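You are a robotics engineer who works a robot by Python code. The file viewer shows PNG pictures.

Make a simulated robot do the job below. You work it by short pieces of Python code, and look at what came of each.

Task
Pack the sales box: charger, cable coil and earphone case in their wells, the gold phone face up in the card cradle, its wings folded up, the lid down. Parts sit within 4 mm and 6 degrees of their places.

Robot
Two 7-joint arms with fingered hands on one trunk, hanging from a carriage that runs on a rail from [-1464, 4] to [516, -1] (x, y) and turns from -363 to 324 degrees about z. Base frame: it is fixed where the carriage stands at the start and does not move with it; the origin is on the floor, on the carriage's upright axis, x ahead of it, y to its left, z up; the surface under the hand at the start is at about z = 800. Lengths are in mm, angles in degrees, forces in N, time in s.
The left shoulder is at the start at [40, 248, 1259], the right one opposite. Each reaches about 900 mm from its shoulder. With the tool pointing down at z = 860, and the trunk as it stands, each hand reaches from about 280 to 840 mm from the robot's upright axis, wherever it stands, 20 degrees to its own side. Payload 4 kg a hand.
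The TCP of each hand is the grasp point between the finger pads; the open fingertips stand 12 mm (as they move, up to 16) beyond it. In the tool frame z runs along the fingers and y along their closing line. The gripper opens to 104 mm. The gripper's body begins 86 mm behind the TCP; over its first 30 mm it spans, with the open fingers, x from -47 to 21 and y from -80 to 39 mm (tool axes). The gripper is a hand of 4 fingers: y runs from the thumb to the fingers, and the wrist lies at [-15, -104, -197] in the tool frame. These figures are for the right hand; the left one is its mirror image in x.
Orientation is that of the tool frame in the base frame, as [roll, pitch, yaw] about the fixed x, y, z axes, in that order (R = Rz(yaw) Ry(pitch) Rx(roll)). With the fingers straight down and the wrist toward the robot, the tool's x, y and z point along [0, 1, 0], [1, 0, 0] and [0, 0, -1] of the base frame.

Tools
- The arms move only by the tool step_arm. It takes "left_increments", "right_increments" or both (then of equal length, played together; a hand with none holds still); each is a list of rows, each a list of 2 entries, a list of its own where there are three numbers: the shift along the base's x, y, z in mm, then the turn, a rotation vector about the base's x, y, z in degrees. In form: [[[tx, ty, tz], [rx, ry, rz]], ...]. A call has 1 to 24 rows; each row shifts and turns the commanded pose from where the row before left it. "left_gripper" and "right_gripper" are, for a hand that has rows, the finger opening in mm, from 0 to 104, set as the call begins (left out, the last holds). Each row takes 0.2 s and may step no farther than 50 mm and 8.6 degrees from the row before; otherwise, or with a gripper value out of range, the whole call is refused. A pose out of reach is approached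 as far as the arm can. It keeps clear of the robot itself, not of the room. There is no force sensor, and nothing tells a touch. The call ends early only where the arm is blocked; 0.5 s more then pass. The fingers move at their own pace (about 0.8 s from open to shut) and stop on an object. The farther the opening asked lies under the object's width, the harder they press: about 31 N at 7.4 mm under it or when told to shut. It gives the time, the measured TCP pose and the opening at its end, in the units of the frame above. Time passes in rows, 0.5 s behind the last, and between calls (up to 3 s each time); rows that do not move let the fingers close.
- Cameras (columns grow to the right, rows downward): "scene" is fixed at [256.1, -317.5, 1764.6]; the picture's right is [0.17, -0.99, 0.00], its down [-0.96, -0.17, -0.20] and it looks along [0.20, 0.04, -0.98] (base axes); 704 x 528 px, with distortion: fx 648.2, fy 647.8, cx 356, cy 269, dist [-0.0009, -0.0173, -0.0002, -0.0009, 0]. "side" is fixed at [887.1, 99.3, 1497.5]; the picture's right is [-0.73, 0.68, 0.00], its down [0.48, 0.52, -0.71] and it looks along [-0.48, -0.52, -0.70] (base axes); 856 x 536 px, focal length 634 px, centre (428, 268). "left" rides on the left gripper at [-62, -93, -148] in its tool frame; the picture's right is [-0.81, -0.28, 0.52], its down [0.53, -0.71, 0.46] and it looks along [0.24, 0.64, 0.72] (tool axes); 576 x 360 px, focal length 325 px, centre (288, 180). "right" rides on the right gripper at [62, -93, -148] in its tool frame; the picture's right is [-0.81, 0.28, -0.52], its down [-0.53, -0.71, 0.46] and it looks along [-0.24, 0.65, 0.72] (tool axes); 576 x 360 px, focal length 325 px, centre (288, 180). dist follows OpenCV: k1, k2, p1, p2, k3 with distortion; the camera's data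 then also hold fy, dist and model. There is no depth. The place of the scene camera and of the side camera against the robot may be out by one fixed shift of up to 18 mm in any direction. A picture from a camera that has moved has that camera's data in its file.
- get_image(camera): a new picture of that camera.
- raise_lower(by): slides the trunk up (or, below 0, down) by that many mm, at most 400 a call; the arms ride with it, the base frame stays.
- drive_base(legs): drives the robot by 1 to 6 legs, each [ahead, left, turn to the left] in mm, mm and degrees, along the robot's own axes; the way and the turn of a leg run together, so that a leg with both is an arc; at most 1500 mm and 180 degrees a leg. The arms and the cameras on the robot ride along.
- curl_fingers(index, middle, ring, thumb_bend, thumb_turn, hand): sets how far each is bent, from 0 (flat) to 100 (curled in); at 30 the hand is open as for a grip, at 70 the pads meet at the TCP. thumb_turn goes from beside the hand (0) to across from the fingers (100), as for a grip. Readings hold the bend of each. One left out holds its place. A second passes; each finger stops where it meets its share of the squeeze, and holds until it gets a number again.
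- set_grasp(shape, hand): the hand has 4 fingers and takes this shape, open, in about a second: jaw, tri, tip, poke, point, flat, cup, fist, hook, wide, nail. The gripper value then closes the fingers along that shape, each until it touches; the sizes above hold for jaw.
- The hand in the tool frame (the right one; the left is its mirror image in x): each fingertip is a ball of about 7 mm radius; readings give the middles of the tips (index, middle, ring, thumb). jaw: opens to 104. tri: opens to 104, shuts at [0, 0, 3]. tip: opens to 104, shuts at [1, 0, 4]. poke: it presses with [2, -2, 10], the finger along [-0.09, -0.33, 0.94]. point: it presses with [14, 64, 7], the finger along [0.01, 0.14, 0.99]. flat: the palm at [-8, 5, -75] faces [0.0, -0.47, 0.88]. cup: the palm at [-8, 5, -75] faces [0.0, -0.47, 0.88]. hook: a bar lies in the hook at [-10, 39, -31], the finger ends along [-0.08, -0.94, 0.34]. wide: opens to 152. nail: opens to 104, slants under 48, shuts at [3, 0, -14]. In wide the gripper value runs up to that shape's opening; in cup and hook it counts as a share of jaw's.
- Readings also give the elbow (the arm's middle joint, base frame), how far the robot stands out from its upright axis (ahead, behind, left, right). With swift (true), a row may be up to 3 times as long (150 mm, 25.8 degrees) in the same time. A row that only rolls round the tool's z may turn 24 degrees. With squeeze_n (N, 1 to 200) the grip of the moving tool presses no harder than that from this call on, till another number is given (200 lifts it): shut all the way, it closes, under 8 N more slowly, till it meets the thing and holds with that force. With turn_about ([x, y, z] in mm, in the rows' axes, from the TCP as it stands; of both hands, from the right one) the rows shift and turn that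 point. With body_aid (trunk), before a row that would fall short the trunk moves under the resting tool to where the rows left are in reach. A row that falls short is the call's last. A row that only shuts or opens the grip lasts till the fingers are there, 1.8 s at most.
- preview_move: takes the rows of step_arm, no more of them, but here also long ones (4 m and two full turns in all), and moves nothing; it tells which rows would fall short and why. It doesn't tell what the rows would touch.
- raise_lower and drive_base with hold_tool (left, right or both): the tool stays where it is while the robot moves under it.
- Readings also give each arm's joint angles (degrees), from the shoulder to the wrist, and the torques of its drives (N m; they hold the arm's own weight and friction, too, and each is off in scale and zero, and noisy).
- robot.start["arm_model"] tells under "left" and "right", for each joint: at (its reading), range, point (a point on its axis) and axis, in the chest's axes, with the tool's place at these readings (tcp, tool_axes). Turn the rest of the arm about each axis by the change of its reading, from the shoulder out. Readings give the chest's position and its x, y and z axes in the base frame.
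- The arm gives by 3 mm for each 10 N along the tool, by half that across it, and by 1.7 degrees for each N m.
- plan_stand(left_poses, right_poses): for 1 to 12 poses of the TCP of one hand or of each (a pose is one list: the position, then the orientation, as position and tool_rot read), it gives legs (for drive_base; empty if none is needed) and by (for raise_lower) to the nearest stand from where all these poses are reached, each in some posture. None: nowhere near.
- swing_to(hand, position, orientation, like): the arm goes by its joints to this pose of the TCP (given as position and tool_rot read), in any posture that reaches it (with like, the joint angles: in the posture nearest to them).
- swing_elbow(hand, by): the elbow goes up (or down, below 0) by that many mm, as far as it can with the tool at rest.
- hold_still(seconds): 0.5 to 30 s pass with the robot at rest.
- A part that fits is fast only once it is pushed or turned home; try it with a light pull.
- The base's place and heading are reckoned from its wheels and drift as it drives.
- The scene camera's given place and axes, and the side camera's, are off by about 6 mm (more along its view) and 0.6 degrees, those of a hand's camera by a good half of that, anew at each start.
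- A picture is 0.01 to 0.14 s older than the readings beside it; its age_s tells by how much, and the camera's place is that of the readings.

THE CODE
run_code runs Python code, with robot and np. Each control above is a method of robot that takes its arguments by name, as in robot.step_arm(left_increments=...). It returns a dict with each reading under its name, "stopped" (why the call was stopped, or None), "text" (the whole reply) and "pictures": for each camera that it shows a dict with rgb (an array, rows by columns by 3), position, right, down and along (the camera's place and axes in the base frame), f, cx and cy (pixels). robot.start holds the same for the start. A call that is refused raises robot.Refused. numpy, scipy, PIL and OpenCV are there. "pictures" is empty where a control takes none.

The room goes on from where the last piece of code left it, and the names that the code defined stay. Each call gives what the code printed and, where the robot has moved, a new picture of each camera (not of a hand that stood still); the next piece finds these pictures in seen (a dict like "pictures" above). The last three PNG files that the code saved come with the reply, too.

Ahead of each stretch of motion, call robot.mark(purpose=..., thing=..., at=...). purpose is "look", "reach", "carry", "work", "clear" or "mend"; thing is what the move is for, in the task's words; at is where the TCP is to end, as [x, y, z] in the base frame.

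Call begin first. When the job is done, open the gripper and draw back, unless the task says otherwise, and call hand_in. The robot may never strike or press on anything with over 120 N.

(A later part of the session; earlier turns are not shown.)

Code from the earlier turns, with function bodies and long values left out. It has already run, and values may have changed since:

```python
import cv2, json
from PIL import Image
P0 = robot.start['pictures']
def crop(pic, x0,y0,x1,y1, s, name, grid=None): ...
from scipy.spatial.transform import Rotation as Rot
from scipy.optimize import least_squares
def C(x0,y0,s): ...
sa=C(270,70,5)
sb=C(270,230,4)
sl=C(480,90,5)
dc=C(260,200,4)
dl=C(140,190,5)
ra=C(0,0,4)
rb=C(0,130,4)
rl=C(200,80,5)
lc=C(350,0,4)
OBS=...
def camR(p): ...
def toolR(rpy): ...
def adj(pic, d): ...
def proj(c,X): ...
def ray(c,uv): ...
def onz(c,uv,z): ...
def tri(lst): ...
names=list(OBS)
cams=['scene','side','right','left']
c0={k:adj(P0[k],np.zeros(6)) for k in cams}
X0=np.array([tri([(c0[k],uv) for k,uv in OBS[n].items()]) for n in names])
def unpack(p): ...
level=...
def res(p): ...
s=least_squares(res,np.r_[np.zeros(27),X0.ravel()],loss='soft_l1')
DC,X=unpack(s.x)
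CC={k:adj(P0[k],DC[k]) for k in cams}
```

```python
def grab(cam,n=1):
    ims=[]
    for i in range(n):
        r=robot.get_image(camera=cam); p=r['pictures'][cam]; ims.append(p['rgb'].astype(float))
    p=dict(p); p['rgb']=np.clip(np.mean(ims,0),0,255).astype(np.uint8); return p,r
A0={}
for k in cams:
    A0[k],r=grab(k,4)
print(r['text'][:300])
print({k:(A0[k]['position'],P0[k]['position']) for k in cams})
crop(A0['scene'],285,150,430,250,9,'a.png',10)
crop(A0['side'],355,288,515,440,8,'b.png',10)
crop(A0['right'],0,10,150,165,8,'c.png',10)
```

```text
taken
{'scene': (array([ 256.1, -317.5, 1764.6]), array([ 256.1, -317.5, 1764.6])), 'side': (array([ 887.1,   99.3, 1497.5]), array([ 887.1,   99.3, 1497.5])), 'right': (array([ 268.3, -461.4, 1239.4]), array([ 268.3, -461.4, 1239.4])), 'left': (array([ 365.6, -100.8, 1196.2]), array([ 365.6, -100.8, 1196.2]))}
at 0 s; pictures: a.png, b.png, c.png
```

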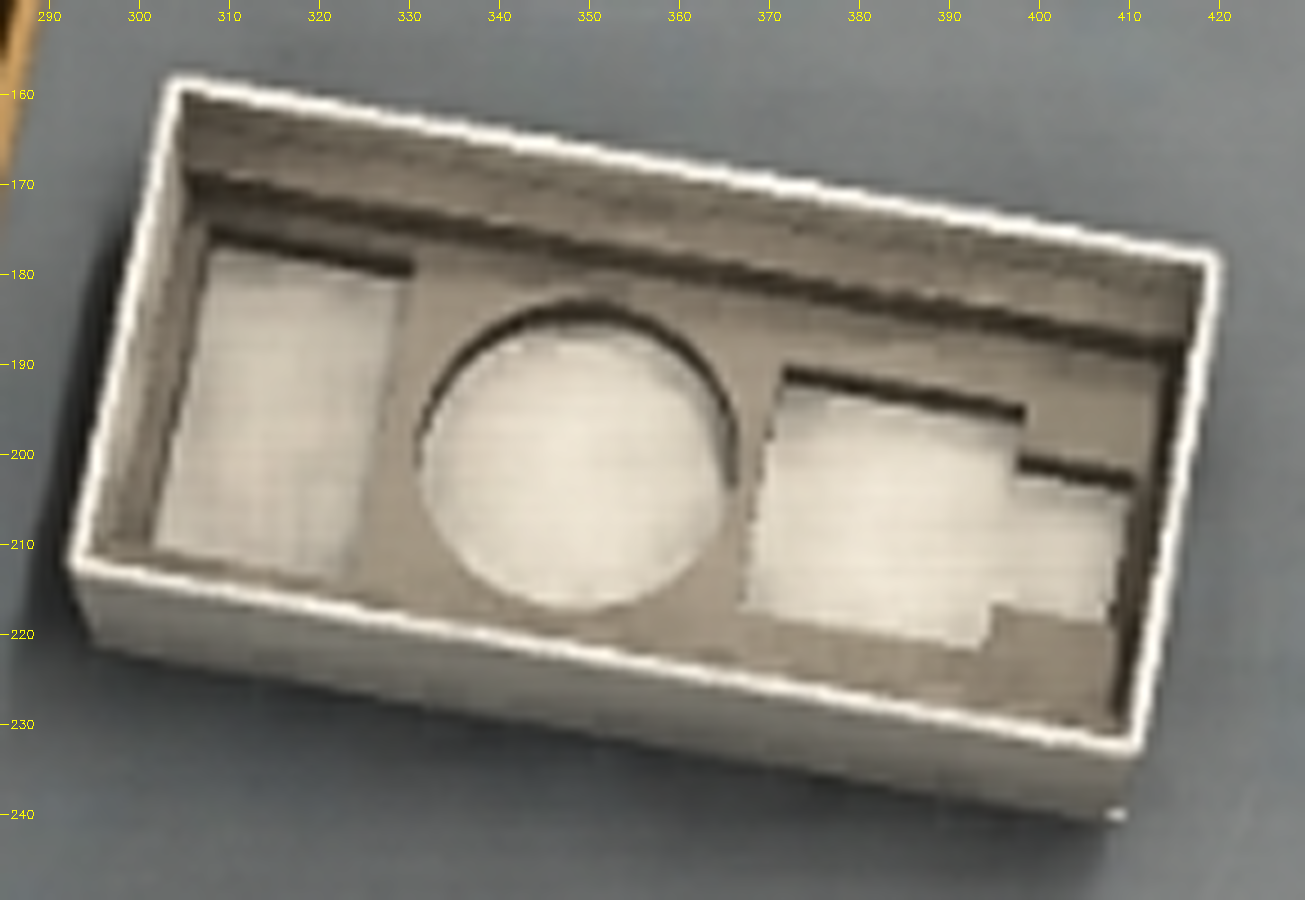

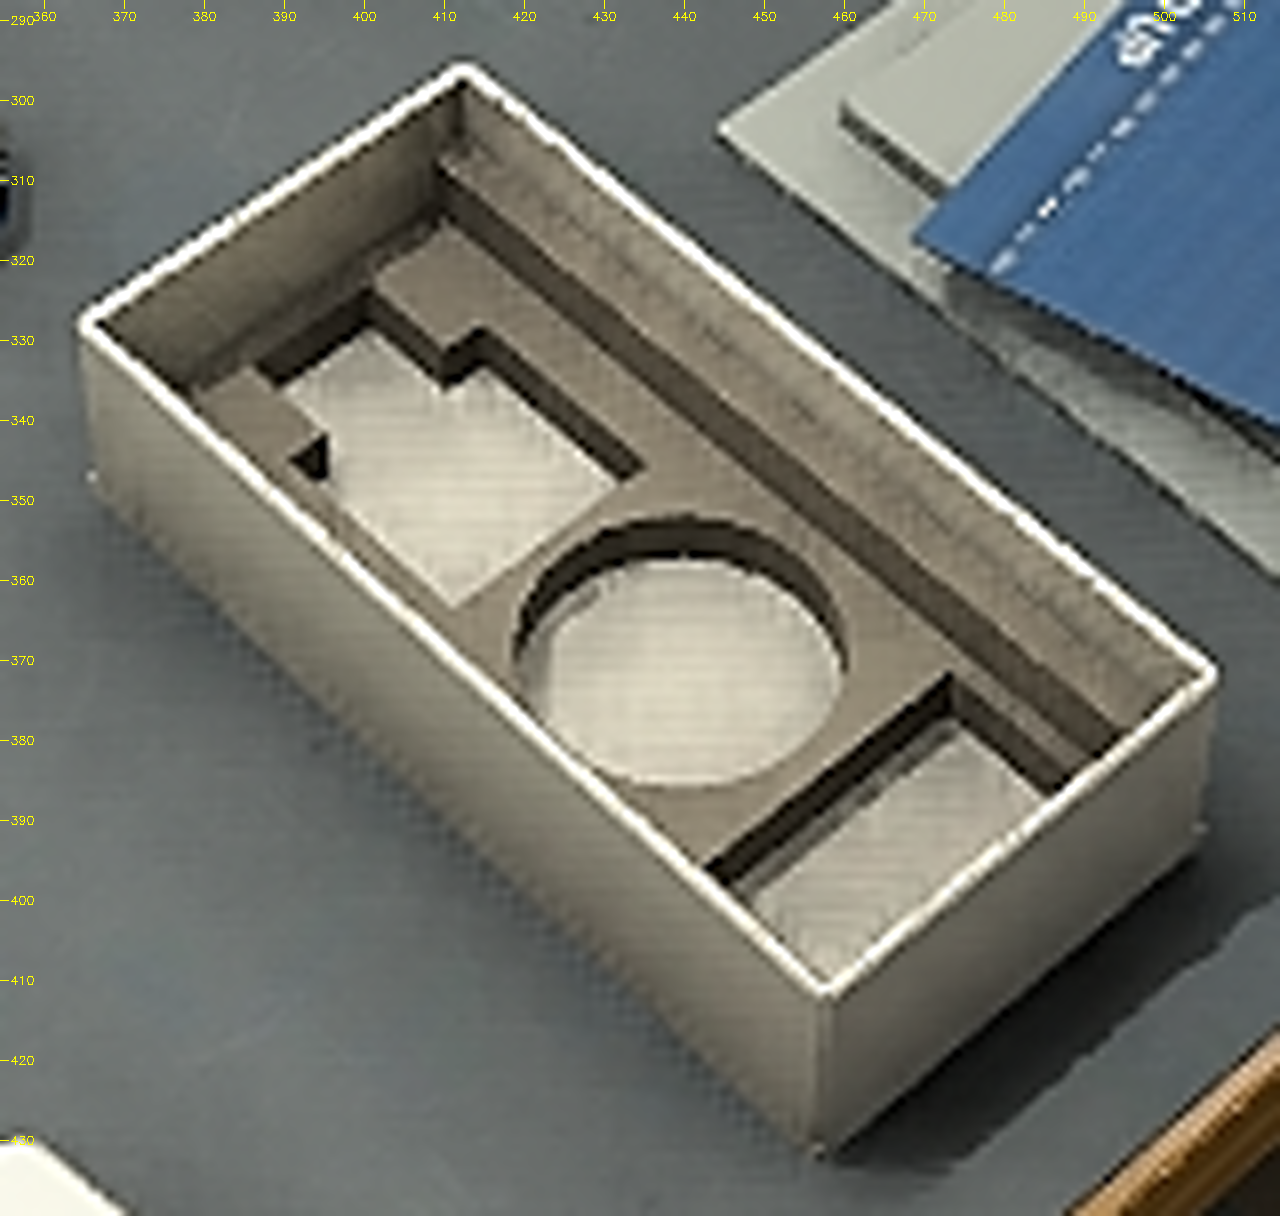

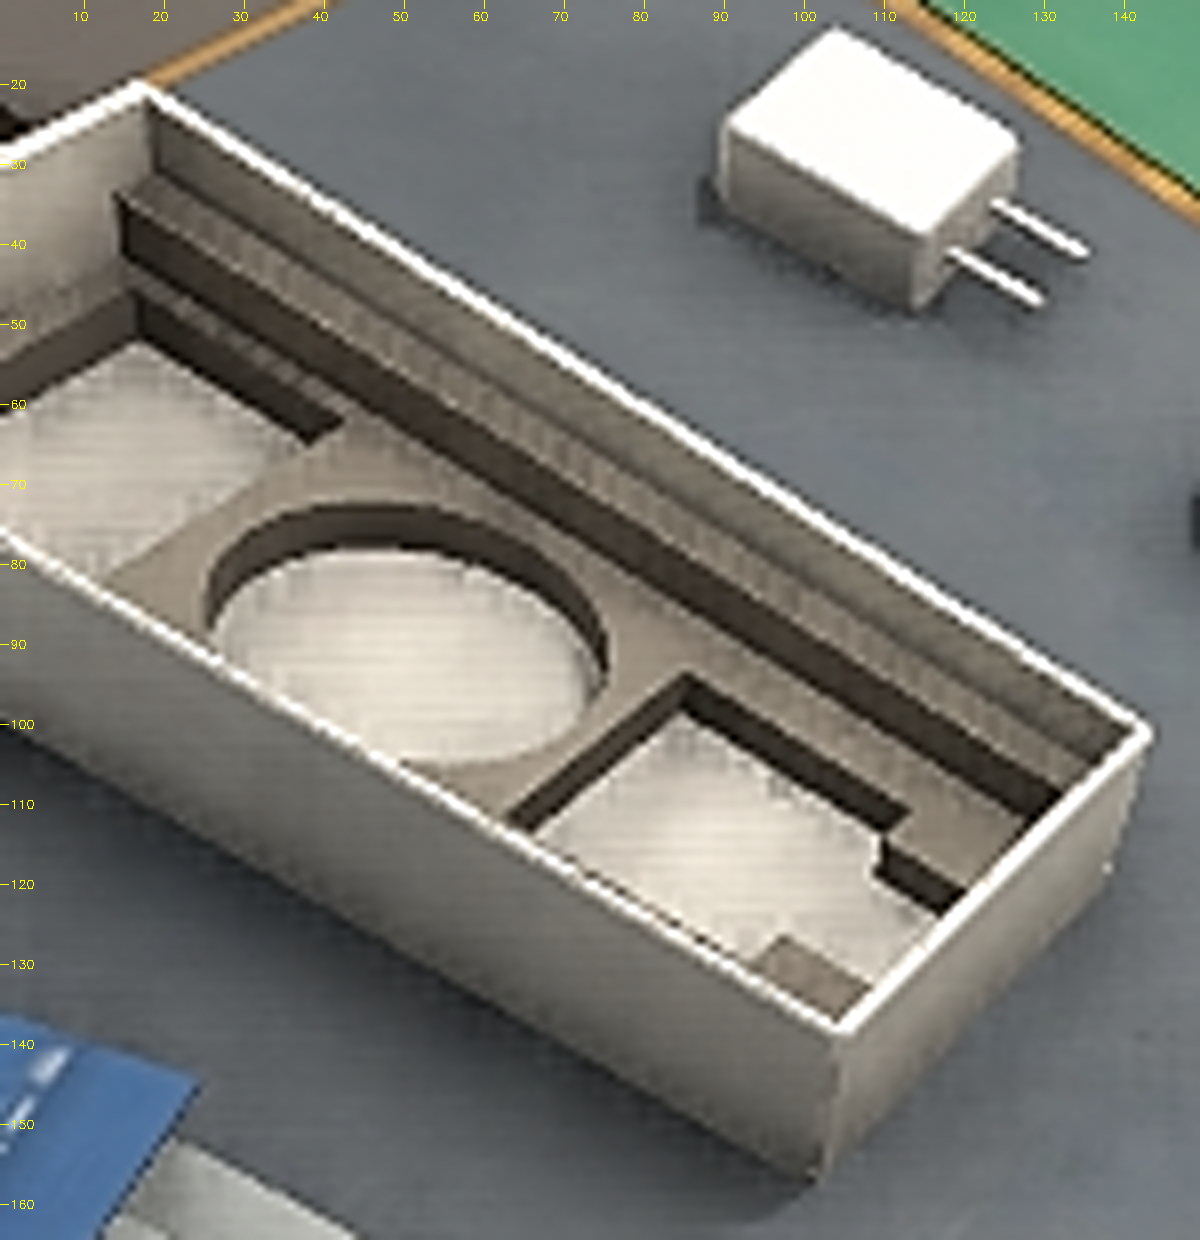

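```python
s9=C(285,150,9); d8=C(355,288,8); r8=C(0,10,8)
del OBS['wellC1'],OBS['wellE1']
OBS.update({
'W1':dict(scene=s9(785,366),right=r8(686,672),left=lc(772,465),side=d8(453,608)),
'W2':dict(scene=s9(1026,404),right=r8(912,810),side=d8(290,457)),
'W3':dict(scene=s9(1018,455),right=r8(882,838),side=d8(325,433)),
'W4':dict(scene=s9(992,603),right=r8(782,936),side=d8(443,350)),
'W5':dict(scene=s9(985,649),side=d8(480,326)),
'W6':dict(scene=s9(747,612),side=d8(647,465)),
'W7':dict(scene=s9(1110,622),side=d8(368,283)),
'W8':dict(scene=s9(1135,472),side=d8(248,365)),
'E1':dict(scene=s9(414,260),right=r8(347,420),left=lc(533,581)),
'E2':dict(scene=s9(208,226),right=r8(135,290)),
'E3':dict(scene=s9(350,578),side=d8(952,672)),
})
level=[['boxFL','boxFR','boxNR','boxNL'],['lidFL','lidFR','lidNR','lidNL','ico1','ico2','ico3','ico4'],['csFR','csNR','csFL','psFR','psNR','psFL'],['W1','W2','W3','W4','W5','W6','W7','W8','E1','E2','E3']]
names=list(OBS)
X0=np.array([tri([(CC[k],uv) for k,uv in OBS[n].items()]) for n in names])
s=least_squares(res,np.r_[s.x[:27],X0.ravel()],loss='soft_l1')
DC,X=unpack(s.x); print(s.x[:27].round(2).tolist()); 
CC={k:adj(P0[k],DC[k]) for k in cams}; PT=dict(zip(names,X))
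for i,n in enumerate(names):
    print(n,X[i],{k:(proj(CC[k],X[i])[0]-uv).round(1).tolist() for k,uv in OBS[n].items()})
def onplane(c,uv,ax,val):
    d=ray(c,uv); return c['pos']+d*(val-c['pos'][ax])/d[ax]
print('floor under W1',onplane(CC['right'],r8(686,712),0,PT['W1'][0]))
print('floor under W4',onplane(CC['side'],d8(443,388),0,PT['W4'][0]))
print('ledge far',onplane(CC['right'],r8(118,195),1,PT['boxFL'][1]-1), onplane(CC['right'],r8(157,175),1,PT['boxFL'][1]-1))
print('ledge near',onplane(CC['side'],d8(436,163),1,PT['boxNR'][1]+1))
print('E4',onz(CC['scene'],s9(152,547),PT['W1'][2]))
print('ring well',[onz(CC['scene'],s9(*p),PT['W1'][2]) for p in [(416,455),(738,455),(578,298),(578,611)]])
def mosaic(items,name,s=8):
    ims=[]
    for pic,x0,y0,w,h in items:
        im=cv2.resize(pic['rgb'][y0:y0+h,x0:x0+w],None,fx=s,fy=s,interpolation=cv2.INTER_CUBIC); ims.append(im)
    H=max(i.shape[0] for i in ims)
    Image.fromarray(np.hstack([np.pad(i,((0,H-i.shape[0]),(0,0),(0,0))) for i in ims])).save(name)
mosaic([(A0['scene'],330,80,60,60),(A0['side'],325,425,60,60),(A0['left'],405,55,60,60)],'a.png')
mosaic([(A0['scene'],392,90,60,60),(A0['side'],275,365,60,60),(A0['left'],482,5,60,60)],'b.png')
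mosaic([(A0['scene'],437,170,60,60),(A0['side'],307,280,60,60),(A0['right'],152,118,60,60)],'c.png')
```

```text
[-1.96, 1.85, 1.81, -0.07, -0.04, -0.18, -2.1, 0.17, -0.96, -0.13, -0.25, 0.26, 0.33, -0.43, 5.32, -0.16, -0.13, 0.17, -0.22, 0.59, -5.76, -0.02, 0.02, -0.04, -0.61, 2.75, -5.44]
boxFL [ 589.  -176.4  850.7] {'scene': [0.2, 0.2], 'side': [-0.1, -0.1], 'right': [0.1, -0.1], 'left': [-0.2, 0.2]}
boxFR [ 588.5 -349.3  850.7] {'scene': [0.0, 0.3], 'side': [-0.5, 0.0], 'right': [-0.2, -0.1]}
boxNR [ 504.8 -349.5  850.7] {'scene': [-0.4, 0.1], 'side': [-0.0, -0.1], 'right': [0.2, -0.1]}
boxNL [ 505.  -176.   850.7] {'scene': [-0.0, 0.2], 'side': [0.1, 0.1], 'left': [-0.0, -0.2]}
botNR [ 504.3 -350.3  807.6] {'scene': [-0.1, 0.1], 'right': [0.1, -0.0]}
botNL [ 504.1 -175.4  807.7] {'scene': [-0.1, -0.1], 'side': [-0.1, -0.0], 'left': [0.0, 0.1]}
botFR [ 589.4 -351.   808.7] {'side': [0.1, 0.0], 'right': [0.1, -0.0]}
prongF [ 713.6 -266.4  818.5] {'scene': [-0.0, -0.1], 'side': [-0.2, -0.1], 'right': [-0.4, 0.1], 'left': [-0.0, -0.0]}
prongN [ 694.9 -268.6  818.6] {'scene': [-0.1, -0.0], 'side': [0.1, 0.1], 'right': [-0.1, 0.1], 'left': [0.1, -0.2]}
cardFR [ 459.3 -284.8  824.1] {'scene': [-0.2, -0.2], 'side': [0.0, -0.1], 'right': [0.1, 0.2]}
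cardFL [ 435.5 -181.   822.1] {'scene': [-0.1, -0.1], 'side': [-0.2, -0.0], 'left': [0.0, 0.1]}
cardNL [ 272.6 -218.9  804.6] {'scene': [0.1, -0.0], 'side': [0.1, 0.0]}
cardNR [ 296.2 -322.6  807.1] {'scene': [-0.1, 0.1], 'side': [-0.1, -0.0]}
csFR [ 456.6 -336.5  808.4] {'scene': [-0.1, 0.2], 'side': [-0.0, -0.0], 'right': [0.1, -0.1]}
csNR [ 368.2 -336.6  808.4] {'scene': [-0.1, 0.0], 'side': [0.0, -0.0], 'right': [0.1, 0.0]}
csFL [ 457.  -188.3  808.4] {'scene': [-0.1, -0.1], 'side': [0.0, 0.2], 'left': [0.2, -0.1]}
ctFR [ 439.8 -321.6  814.7] {'scene': [0.7, 0.8], 'side': [0.1, 0.2], 'right': [-0.0, -0.5]}
ctNR [ 385.6 -320.9  810.7] {'scene': [-0.1, 0.1], 'right': [0.1, -0.1]}
lab1 [ 411.7 -434.9  823.6] {'scene': [0.1, -0.3], 'right': [-0.0, 0.1], 'side': [0.2, -0.0]}
lab2 [ 386.8 -469.6  825.2] {'scene': [0.1, 0.1], 'right': [0.1, -0.1], 'side': [0.3, 0.1]}
lab3 [ 371.  -459.   823.9] {'scene': [-0.1, -0.1], 'right': [-0.0, 0.1], 'side': [-0.2, -0.1]}
lab4 [ 395.8 -423.8  822.2] {'scene': [-0.2, 0.0], 'right': [-0.1, 0.1], 'side': [-0.4, -0.1]}
dot [ 447.  -486.   831.6] {'scene': [0.0, 0.0], 'side': [-0.1, -0.0], 'right': [-0.1, -0.0]}
psFR [ 458.8 -570.3  808.4] {'scene': [0.1, -0.0], 'side': [0.2, 0.1], 'right': [0.0, -0.0]}
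psNR [ 384.6 -569.8  808.4] {'scene': [-0.0, 0.0], 'side': [-0.3, -0.0], 'right': [-0.2, 0.1]}
psFL [ 459.3 -431.9  808.4] {'scene': [-0.1, -0.1], 'side': [-0.2, -0.2], 'right': [-0.1, 0.1]}
ptFR [ 443.9 -550.   815.3] {'scene': [0.3, 0.2], 'side': [-0.1, 0.0], 'right': [-0.3, -0.2]}
ptNR [ 400.5 -550.1  813.9] {'scene': [-0.1, 0.0], 'right': [0.1, 0.0]}
lidFL [ 709.3 -499.7  838.2] {'scene': [0.0, 0.1], 'side': [-0.3, -0.0], 'right': [-0.4, 0.0]}
lidFR [ 739.8 -584.8  838.1] {'scene': [-0.4, -0.0], 'side': [-0.1, -0.4], 'right': [0.1, -0.0]}
lidNR [ 570.  -645.   838.3] {'scene': [-0.0, 0.2], 'side': [-0.1, 0.3], 'right': [0.0, 0.0]}
lidNL [ 540.  -560.4  838.1] {'scene': [-0.2, -0.4], 'side': [0.2, -0.3], 'right': [0.2, 0.1]}
lidbNL [ 540.5 -560.3  805.4] {'scene': [0.1, 0.1], 'side': [0.1, 0.1], 'right': [0.1, -0.1]}
lidbFL [ 709.4 -500.4  805.7] {'scene': [0.3, -0.5], 'side': [0.8, 0.1], 'right': [0.1, 0.1]}
ico1 [ 647.  -551.1  838.2] {'scene': [-0.1, 0.2], 'side': [-0.2, -0.1], 'right': [-0.0, -0.1]}
ico2 [ 658.9 -584.5  838.3] {'scene': [-0.1, 0.1], 'side': [-0.1, 0.1], 'right': [-0.0, 0.2]}
ico3 [ 595.4 -607.3  838.2] {'scene': [0.4, -0.2], 'side': [0.3, 0.1], 'right': [-0.1, -0.0]}
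ico4 [ 583.4 -573.4  838.2] {'scene': [-0.3, -0.3], 'side': [0.1, 0.0], 'right': [0.3, 0.4]}
W1 [ 568.2 -282.3  821.4] {'scene': [0.1, -0.2], 'right': [0.2, 0.1], 'left': [-0.1, 0.5], 'side': [0.0, -0.3]}
W2 [ 568.2 -323.4  821.4] {'scene': [0.1, 0.1], 'right': [-0.0, 0.1], 'side': [-0.0, 0.4]}
W3 [ 559.8 -323.4  821.3] {'scene': [0.1, -0.3], 'right': [0.1, 0.1], 'side': [0.3, 0.0]}
W4 [ 533.2 -323.5  821.2] {'scene': [0.2, 0.0], 'right': [0.1, -0.3], 'side': [0.4, -0.1]}
W5 [ 525.3 -323.4  821.3] {'scene': [0.0, -0.1], 'side': [0.1, -0.1]}
W6 [ 524.7 -282.7  821.2] {'scene': [-0.4, -0.2], 'side': [-0.1, -0.5]}
W7 [ 533.3 -343.3  821.4] {'scene': [0.2, 0.0], 'side': [0.1, 0.2]}
W8 [ 560.  -343.5  821.3] {'scene': [0.3, -0.1], 'side': [0.2, 0.1]}
E1 [ 575.5 -217.6  821.3] {'scene': [0.1, -0.0], 'right': [-0.3, 0.1], 'left': [-0.0, -0.3]}
E2 [ 575.6 -182.6  821.3] {'scene': [0.3, -0.1], 'right': [-0.2, -0.1]}
E3 [ 518.5 -217.4  821.4] {'scene': [0.1, 0.2], 'side': [0.0, 0.2]}
floor under W1 [ 568.2 -282.8  811.1]
floor under W4 [ 533.2 -324.7  809.8]
ledge far [ 580.5 -177.4  834.2] [ 588.3 -177.4  834.1]
ledge near [ 512.8 -348.5  832.8]
E4 [ 518.3 -183.6  821.4]
ring well [array([ 541.7, -224.1,  821.4]), array([ 551.2, -277.2,  821.4]), array([ 573.7, -245.9,  821.4]), array([ 519.8, -255.6,  821.4])]
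at 0 s; pictures: a.png, b.png, c.png
```

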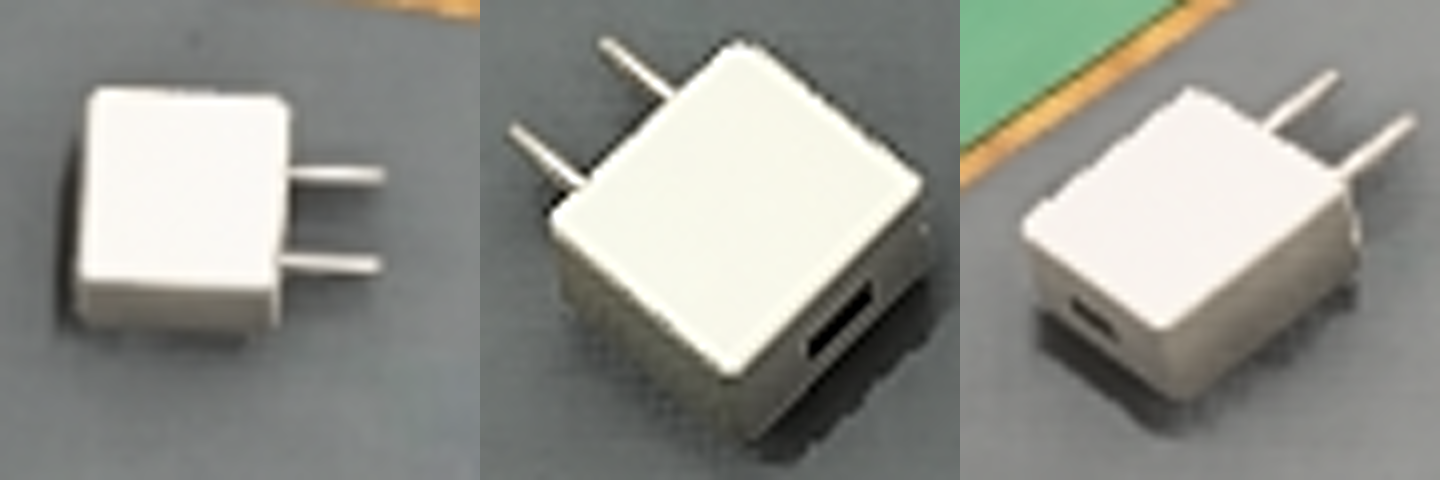

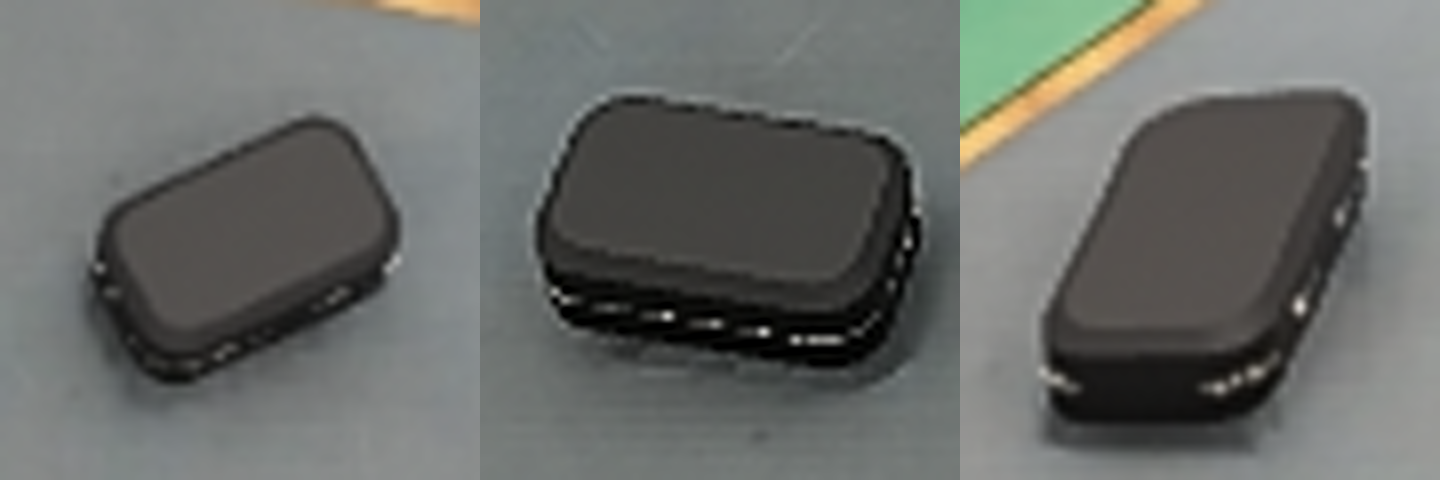

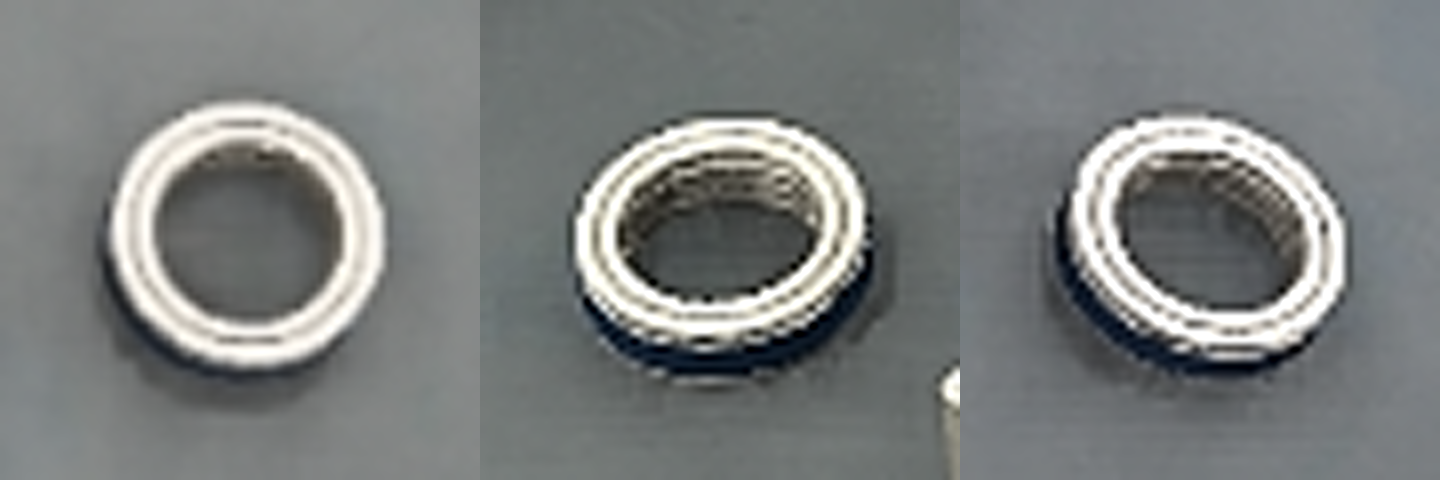

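```python
def T(d): 
    p=tri([(CC[k],uv) for k,uv in d.items()]); return p
a=C(330,80,8); b=C(325-60,425,8); c=C(405-120,55,8)
ch=np.array([T(dict(scene=a(92,88),side=b(733,378),left=c(1021,235),right=r8(836,26))),
T(dict(scene=a(289,97),side=b(548,218),left=c(1190,86),right=r8(1020,145))),
T(dict(scene=a(277,287),side=b(740,38),left=c(1348,186),right=r8(922,235))),
T(dict(scene=a(77,278),side=b(924,184),left=c(1160,333),right=r8(722,122)))])
print(ch, ch.mean(0), [np.linalg.norm(ch[i]-ch[(i+1)%4]) for i in range(4)])
for i in range(4):
    d=ch[(i+1)%4]-ch[i]; print(np.degrees(np.arctan2(d[1],d[0])))
a=C(437,170,8); b=C(307-60,280,8); c=C(152-120,118,8)
ring=T(dict(scene=a(246,231),side=b(720,224),right=c(1210,235))); print('ring',ring)
print([np.linalg.norm(onz(CC['scene'],a(*p),ring[2])-ring) for p in [(108,232),(386,232),(246,100),(155,232),(340,232)]])
a=C(392,90,8); b=C(275-60,365,8); c=C(482-120,5,8)
case=T(dict(scene=a(251,226),side=b(722,190),left=c(1205,210))); print('case',case)
pts=[(130,205),(280,132),(345,140),(385,205),(365,250),(215,322),(150,305),(117,248)]
print(np.array([onz(CC['scene'],a(*p),case[2]) for p in pts]))
def rrect(cx,cy,z,L,W,r,yaw,n=6):
    P=[]
    for k,(sx,sy) in enumerate([(1,1),(-1,1),(-1,-1),(1,-1)]):
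        for t in np.linspace(0,90,n):
            an=np.radians(90*k+t); P.append([sx*(L/2-r)+r*np.cos(an), sy*(W/2-r)+r*np.sin(an),0])
    P=np.array(P+[P[0]]); return P@toolR([0,0,yaw]).T+[cx,cy,z]
def overlay(pic,c,polys,x0,y0,w,h,s,cols=None):
    im=np.ascontiguousarray(cv2.resize(pic['rgb'][y0:y0+h,x0:x0+w],None,fx=s,fy=s,interpolation=cv2.INTER_CUBIC))
    cl=cols or [(255,0,0),(0,255,0),(255,255,0),(0,255,255),(255,0,255)]
    for i,P in enumerate(polys):
        uv=(proj(c,P)-[x0,y0])*s
        if len(uv)==1: cv2.circle(im,tuple(int(v) for v in uv[0]),3,cl[i%len(cl)],-1)
        else: cv2.polylines(im,[np.round(uv*16).astype(np.int32)],False,cl[i%len(cl)],1,cv2.LINE_AA,4)
    return im
def saveh(ims,name):
    H=max(i.shape[0] for i in ims)
    Image.fromarray(np.hstack([np.pad(i,((0,H-i.shape[0]),(0,0),(0,0))) for i in ims])).save(name)
pl=[rrect(case[0],case[1],case[2],48,26,6,-54),rrect(case[0],case[1],case[2]-3,54,32,9,-54),rrect(case[0],case[1],809,54,32,9,-54)]
saveh([overlay(A0['scene'],CC['scene'],pl,392,90,60,60,8),overlay(A0['side'],CC['side'],pl,275,365,60,60,8),overlay(A0['left'],CC['left'],pl,482,5,60,60,8)],'a.png')
```

```text
[[ 716.8 -208.4  827.7]
 [ 721.4 -246.   827.8]
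 [ 682.4 -250.3  827.8]
 [ 677.6 -212.7  828. ]] [ 699.5 -229.3  827.8] [np.float64(37.923999203476264), np.float64(39.22695859695582), np.float64(37.869321530858066), np.float64(39.45395086534306)]
-83.1028256075613
-173.7899937372968
97.24013539097685
6.294210236958219
ring [ 580.2 -427.   820.3]
[np.float64(26.492580244206025), np.float64(26.024652322274424), np.float64(26.534292813039965), np.float64(17.617330894139215), np.float64(17.33496346119645)]
case [ 694.2 -340.4  828.4]
[[ 694.5 -316.6  828.4]
 [ 714.5 -342.7  828.4]
 [ 715.1 -355.3  828.4]
 [ 703.1 -364.9  828.4]
 [ 693.2 -362.5  828.4]
 [ 673.6 -336.4  828.4]
 [ 674.9 -323.6  828.4]
 [ 685.3 -315.6  828.4]]
at 0 s; pictures: a.png
```

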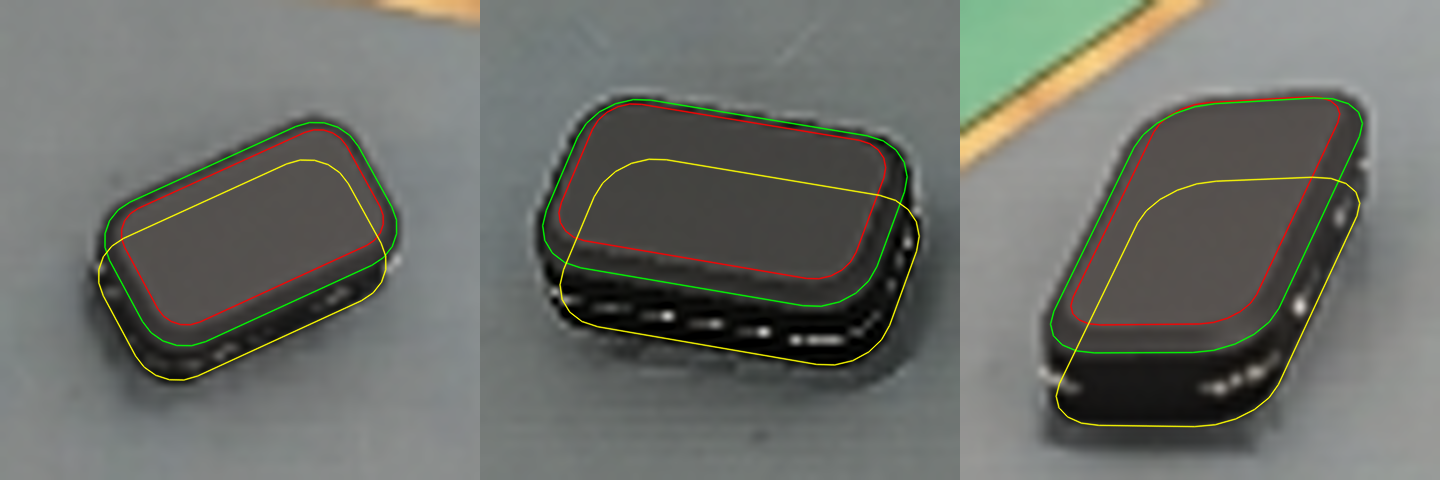

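```python
def tipsW(r,h):
    R=toolR(r[h+'_tool_rot']); return np.array(r[h+'_fingertips'])@R.T+np.array(r[h+'_position'])
tr=tipsW(robot.start,'right'); tl=tipsW(robot.start,'left')
saveh([overlay(A0['side'],CC['side'],[t[None] for t in tr],335,0,120,90,7),overlay(A0['side'],CC['side'],[t[None] for t in tl],605,230,120,140,6)],'a.png')
saveh([overlay(A0['scene'],CC['scene'],[t[None] for t in tr],555,255,110,160,6),overlay(A0['scene'],CC['scene'],[t[None] for t in tl],80,100,110,160,6)],'b.png')
saveh([overlay(A0['right'],CC['right'],[t[None] for t in tr],200,80,376,280,3)],'c.png')
def rv(R1,R0): return np.degrees(Rot.from_matrix(R1@R0.T).as_rotvec())
def down(th,tilt=0):
    # tool y points along heading th; tilt about tool x
    return toolR([180,0,90+th])@Rot.from_euler('x',tilt,degrees=True).as_matrix()
p0=np.array(robot.start['right_position']); R0=toolR(robot.start['right_tool_rot'])
for nm,p,th in [('charger',(699.5,-229.3,830),96.7),('charger0',(699.5,-229.3,830),6.7),('charger-',(699.5,-229.3,830),-83.3),('chwell',(546.6,-303,835),90),('ring',(580,-427,822),45),('case',(694,-340,830),36),('casewell',(547,-200,835),90),
   ('card+',(366,-252,815),103),('card-',(366,-252,815),-77),('phone',(391,-447,825),55),('lid',(640,-572,825),-70.4),('box',(547,-263,850),0)]:
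    r=robot.preview_move(right_increments=[[list(np.array(p)-p0),list(rv(down(th),R0))]])
    print(nm,r['text'])
```

```text
charger right hand would fall short: row 1 (row 1: the arm is stretched; short by 49.0 mm and 9.0 degrees; no clear posture reaches the last pose from here; with body_aid the robot looks for a place from which the rows are in reach)
right fingertips at the last pose, as now bent (base frame): [[686.0, -173.0, 826.0], [703.0, -170.0, 825.0], [720.0, -168.0, 829.0], [706.0, -288.0, 827.0]]
charger0 right hand would fall short: row 1 (row 1: joint 1, 2 at its end (1 is at the shoulder); short by 114.0 mm and 1.0 degrees; another posture of the arm reaches the last pose; with body_aid the robot looks for a place from which the rows are in reach)
right fingertips at the last pose, as now bent (base frame): [[756.0, -217.0, 826.0], [759.0, -234.0, 825.0], [761.0, -251.0, 829.0], [641.0, -237.0, 827.0]]
charger- right hand would fall short: row 1 (row 1: joint 2, 7 at its end (1 is at the shoulder); short by 467.0 mm and 75.0 degrees; the last pose is in reach with the trunk moved by -50.0 mm; with body_aid the robot looks for a place from which the rows are in reach)
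right fingertips at the last pose, as now bent (base frame): [[712.0, -287.0, 826.0], [695.0, -290.0, 825.0], [678.0, -292.0, 829.0], [692.0, -171.0, 827.0]]
chwell every row is in reach
right fingertips at the last pose, as now bent (base frame): [[540.0, -246.0, 831.0], [557.0, -244.0, 830.0], [574.0, -244.0, 834.0], [546.0, -362.0, 832.0]]
ring every row is in reach
right fingertips at the last pose, as now bent (base frame): [[616.0, -382.0, 818.0], [629.0, -393.0, 817.0], [641.0, -405.0, 821.0], [538.0, -469.0, 819.0]]
case right hand would fall short: row 1 (row 1: joint 1 at its end (1 is at the shoulder); short by 99.0 mm and 8.0 degrees; another posture of the arm reaches the last pose; with body_aid the robot looks for a place from which the rows are in reach)
right fingertips at the last pose, as now bent (base frame): [[737.0, -301.0, 826.0], [748.0, -315.0, 825.0], [758.0, -328.0, 829.0], [646.0, -375.0, 827.0]]
casewell every row is in reach
right fingertips at the last pose, as now bent (base frame): [[541.0, -143.0, 831.0], [558.0, -141.0, 830.0], [575.0, -141.0, 834.0], [547.0, -259.0, 832.0]]
card+ every row is in reach
right fingertips at the last pose, as now bent (base frame): [[347.0, -197.0, 811.0], [363.0, -193.0, 810.0], [380.0, -189.0, 814.0], [379.0, -310.0, 812.0]]
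card- right hand would fall short: row 1 (row 1: joint 2, 7 at its end (1 is at the shoulder); short by 344.0 mm and 69.0 degrees; another posture of the arm reaches the last pose; with body_aid the robot looks for a place from which the rows are in reach)
right fingertips at the last pose, as now bent (base frame): [[385.0, -308.0, 811.0], [368.0, -312.0, 810.0], [352.0, -316.0, 814.0], [352.0, -195.0, 812.0]]
phone every row is in reach
right fingertips at the last pose, as now bent (base frame): [[419.0, -396.0, 821.0], [433.0, -405.0, 820.0], [447.0, -415.0, 824.0], [357.0, -496.0, 822.0]]
lid right hand would fall short: row 1 (row 1: joint 1, 2 at its end (1 is at the shoulder); short by 71.0 mm and 13.0 degrees; another posture of the arm reaches the last pose; with body_aid the robot looks for a place from which the rows are in reach)
right fingertips at the last pose, as now bent (base frame): [[665.0, -625.0, 821.0], [649.0, -632.0, 820.0], [633.0, -637.0, 824.0], [620.0, -517.0, 822.0]]
box right hand would fall short: row 1 (row 1: joint 1, 2 at its end (1 is at the shoulder); short by 4.0 mm and 0.0 degrees; another posture of the arm reaches the last pose; with body_aid the robot looks for a place from which the rows are in reach)
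right fingertips at the last pose, as now bent (base frame): [[605.0, -257.0, 846.0], [606.0, -274.0, 845.0], [606.0, -291.0, 849.0], [488.0, -264.0, 847.0]]
at 0 s; pictures: scene, side, a.png, b.png, c.png
```

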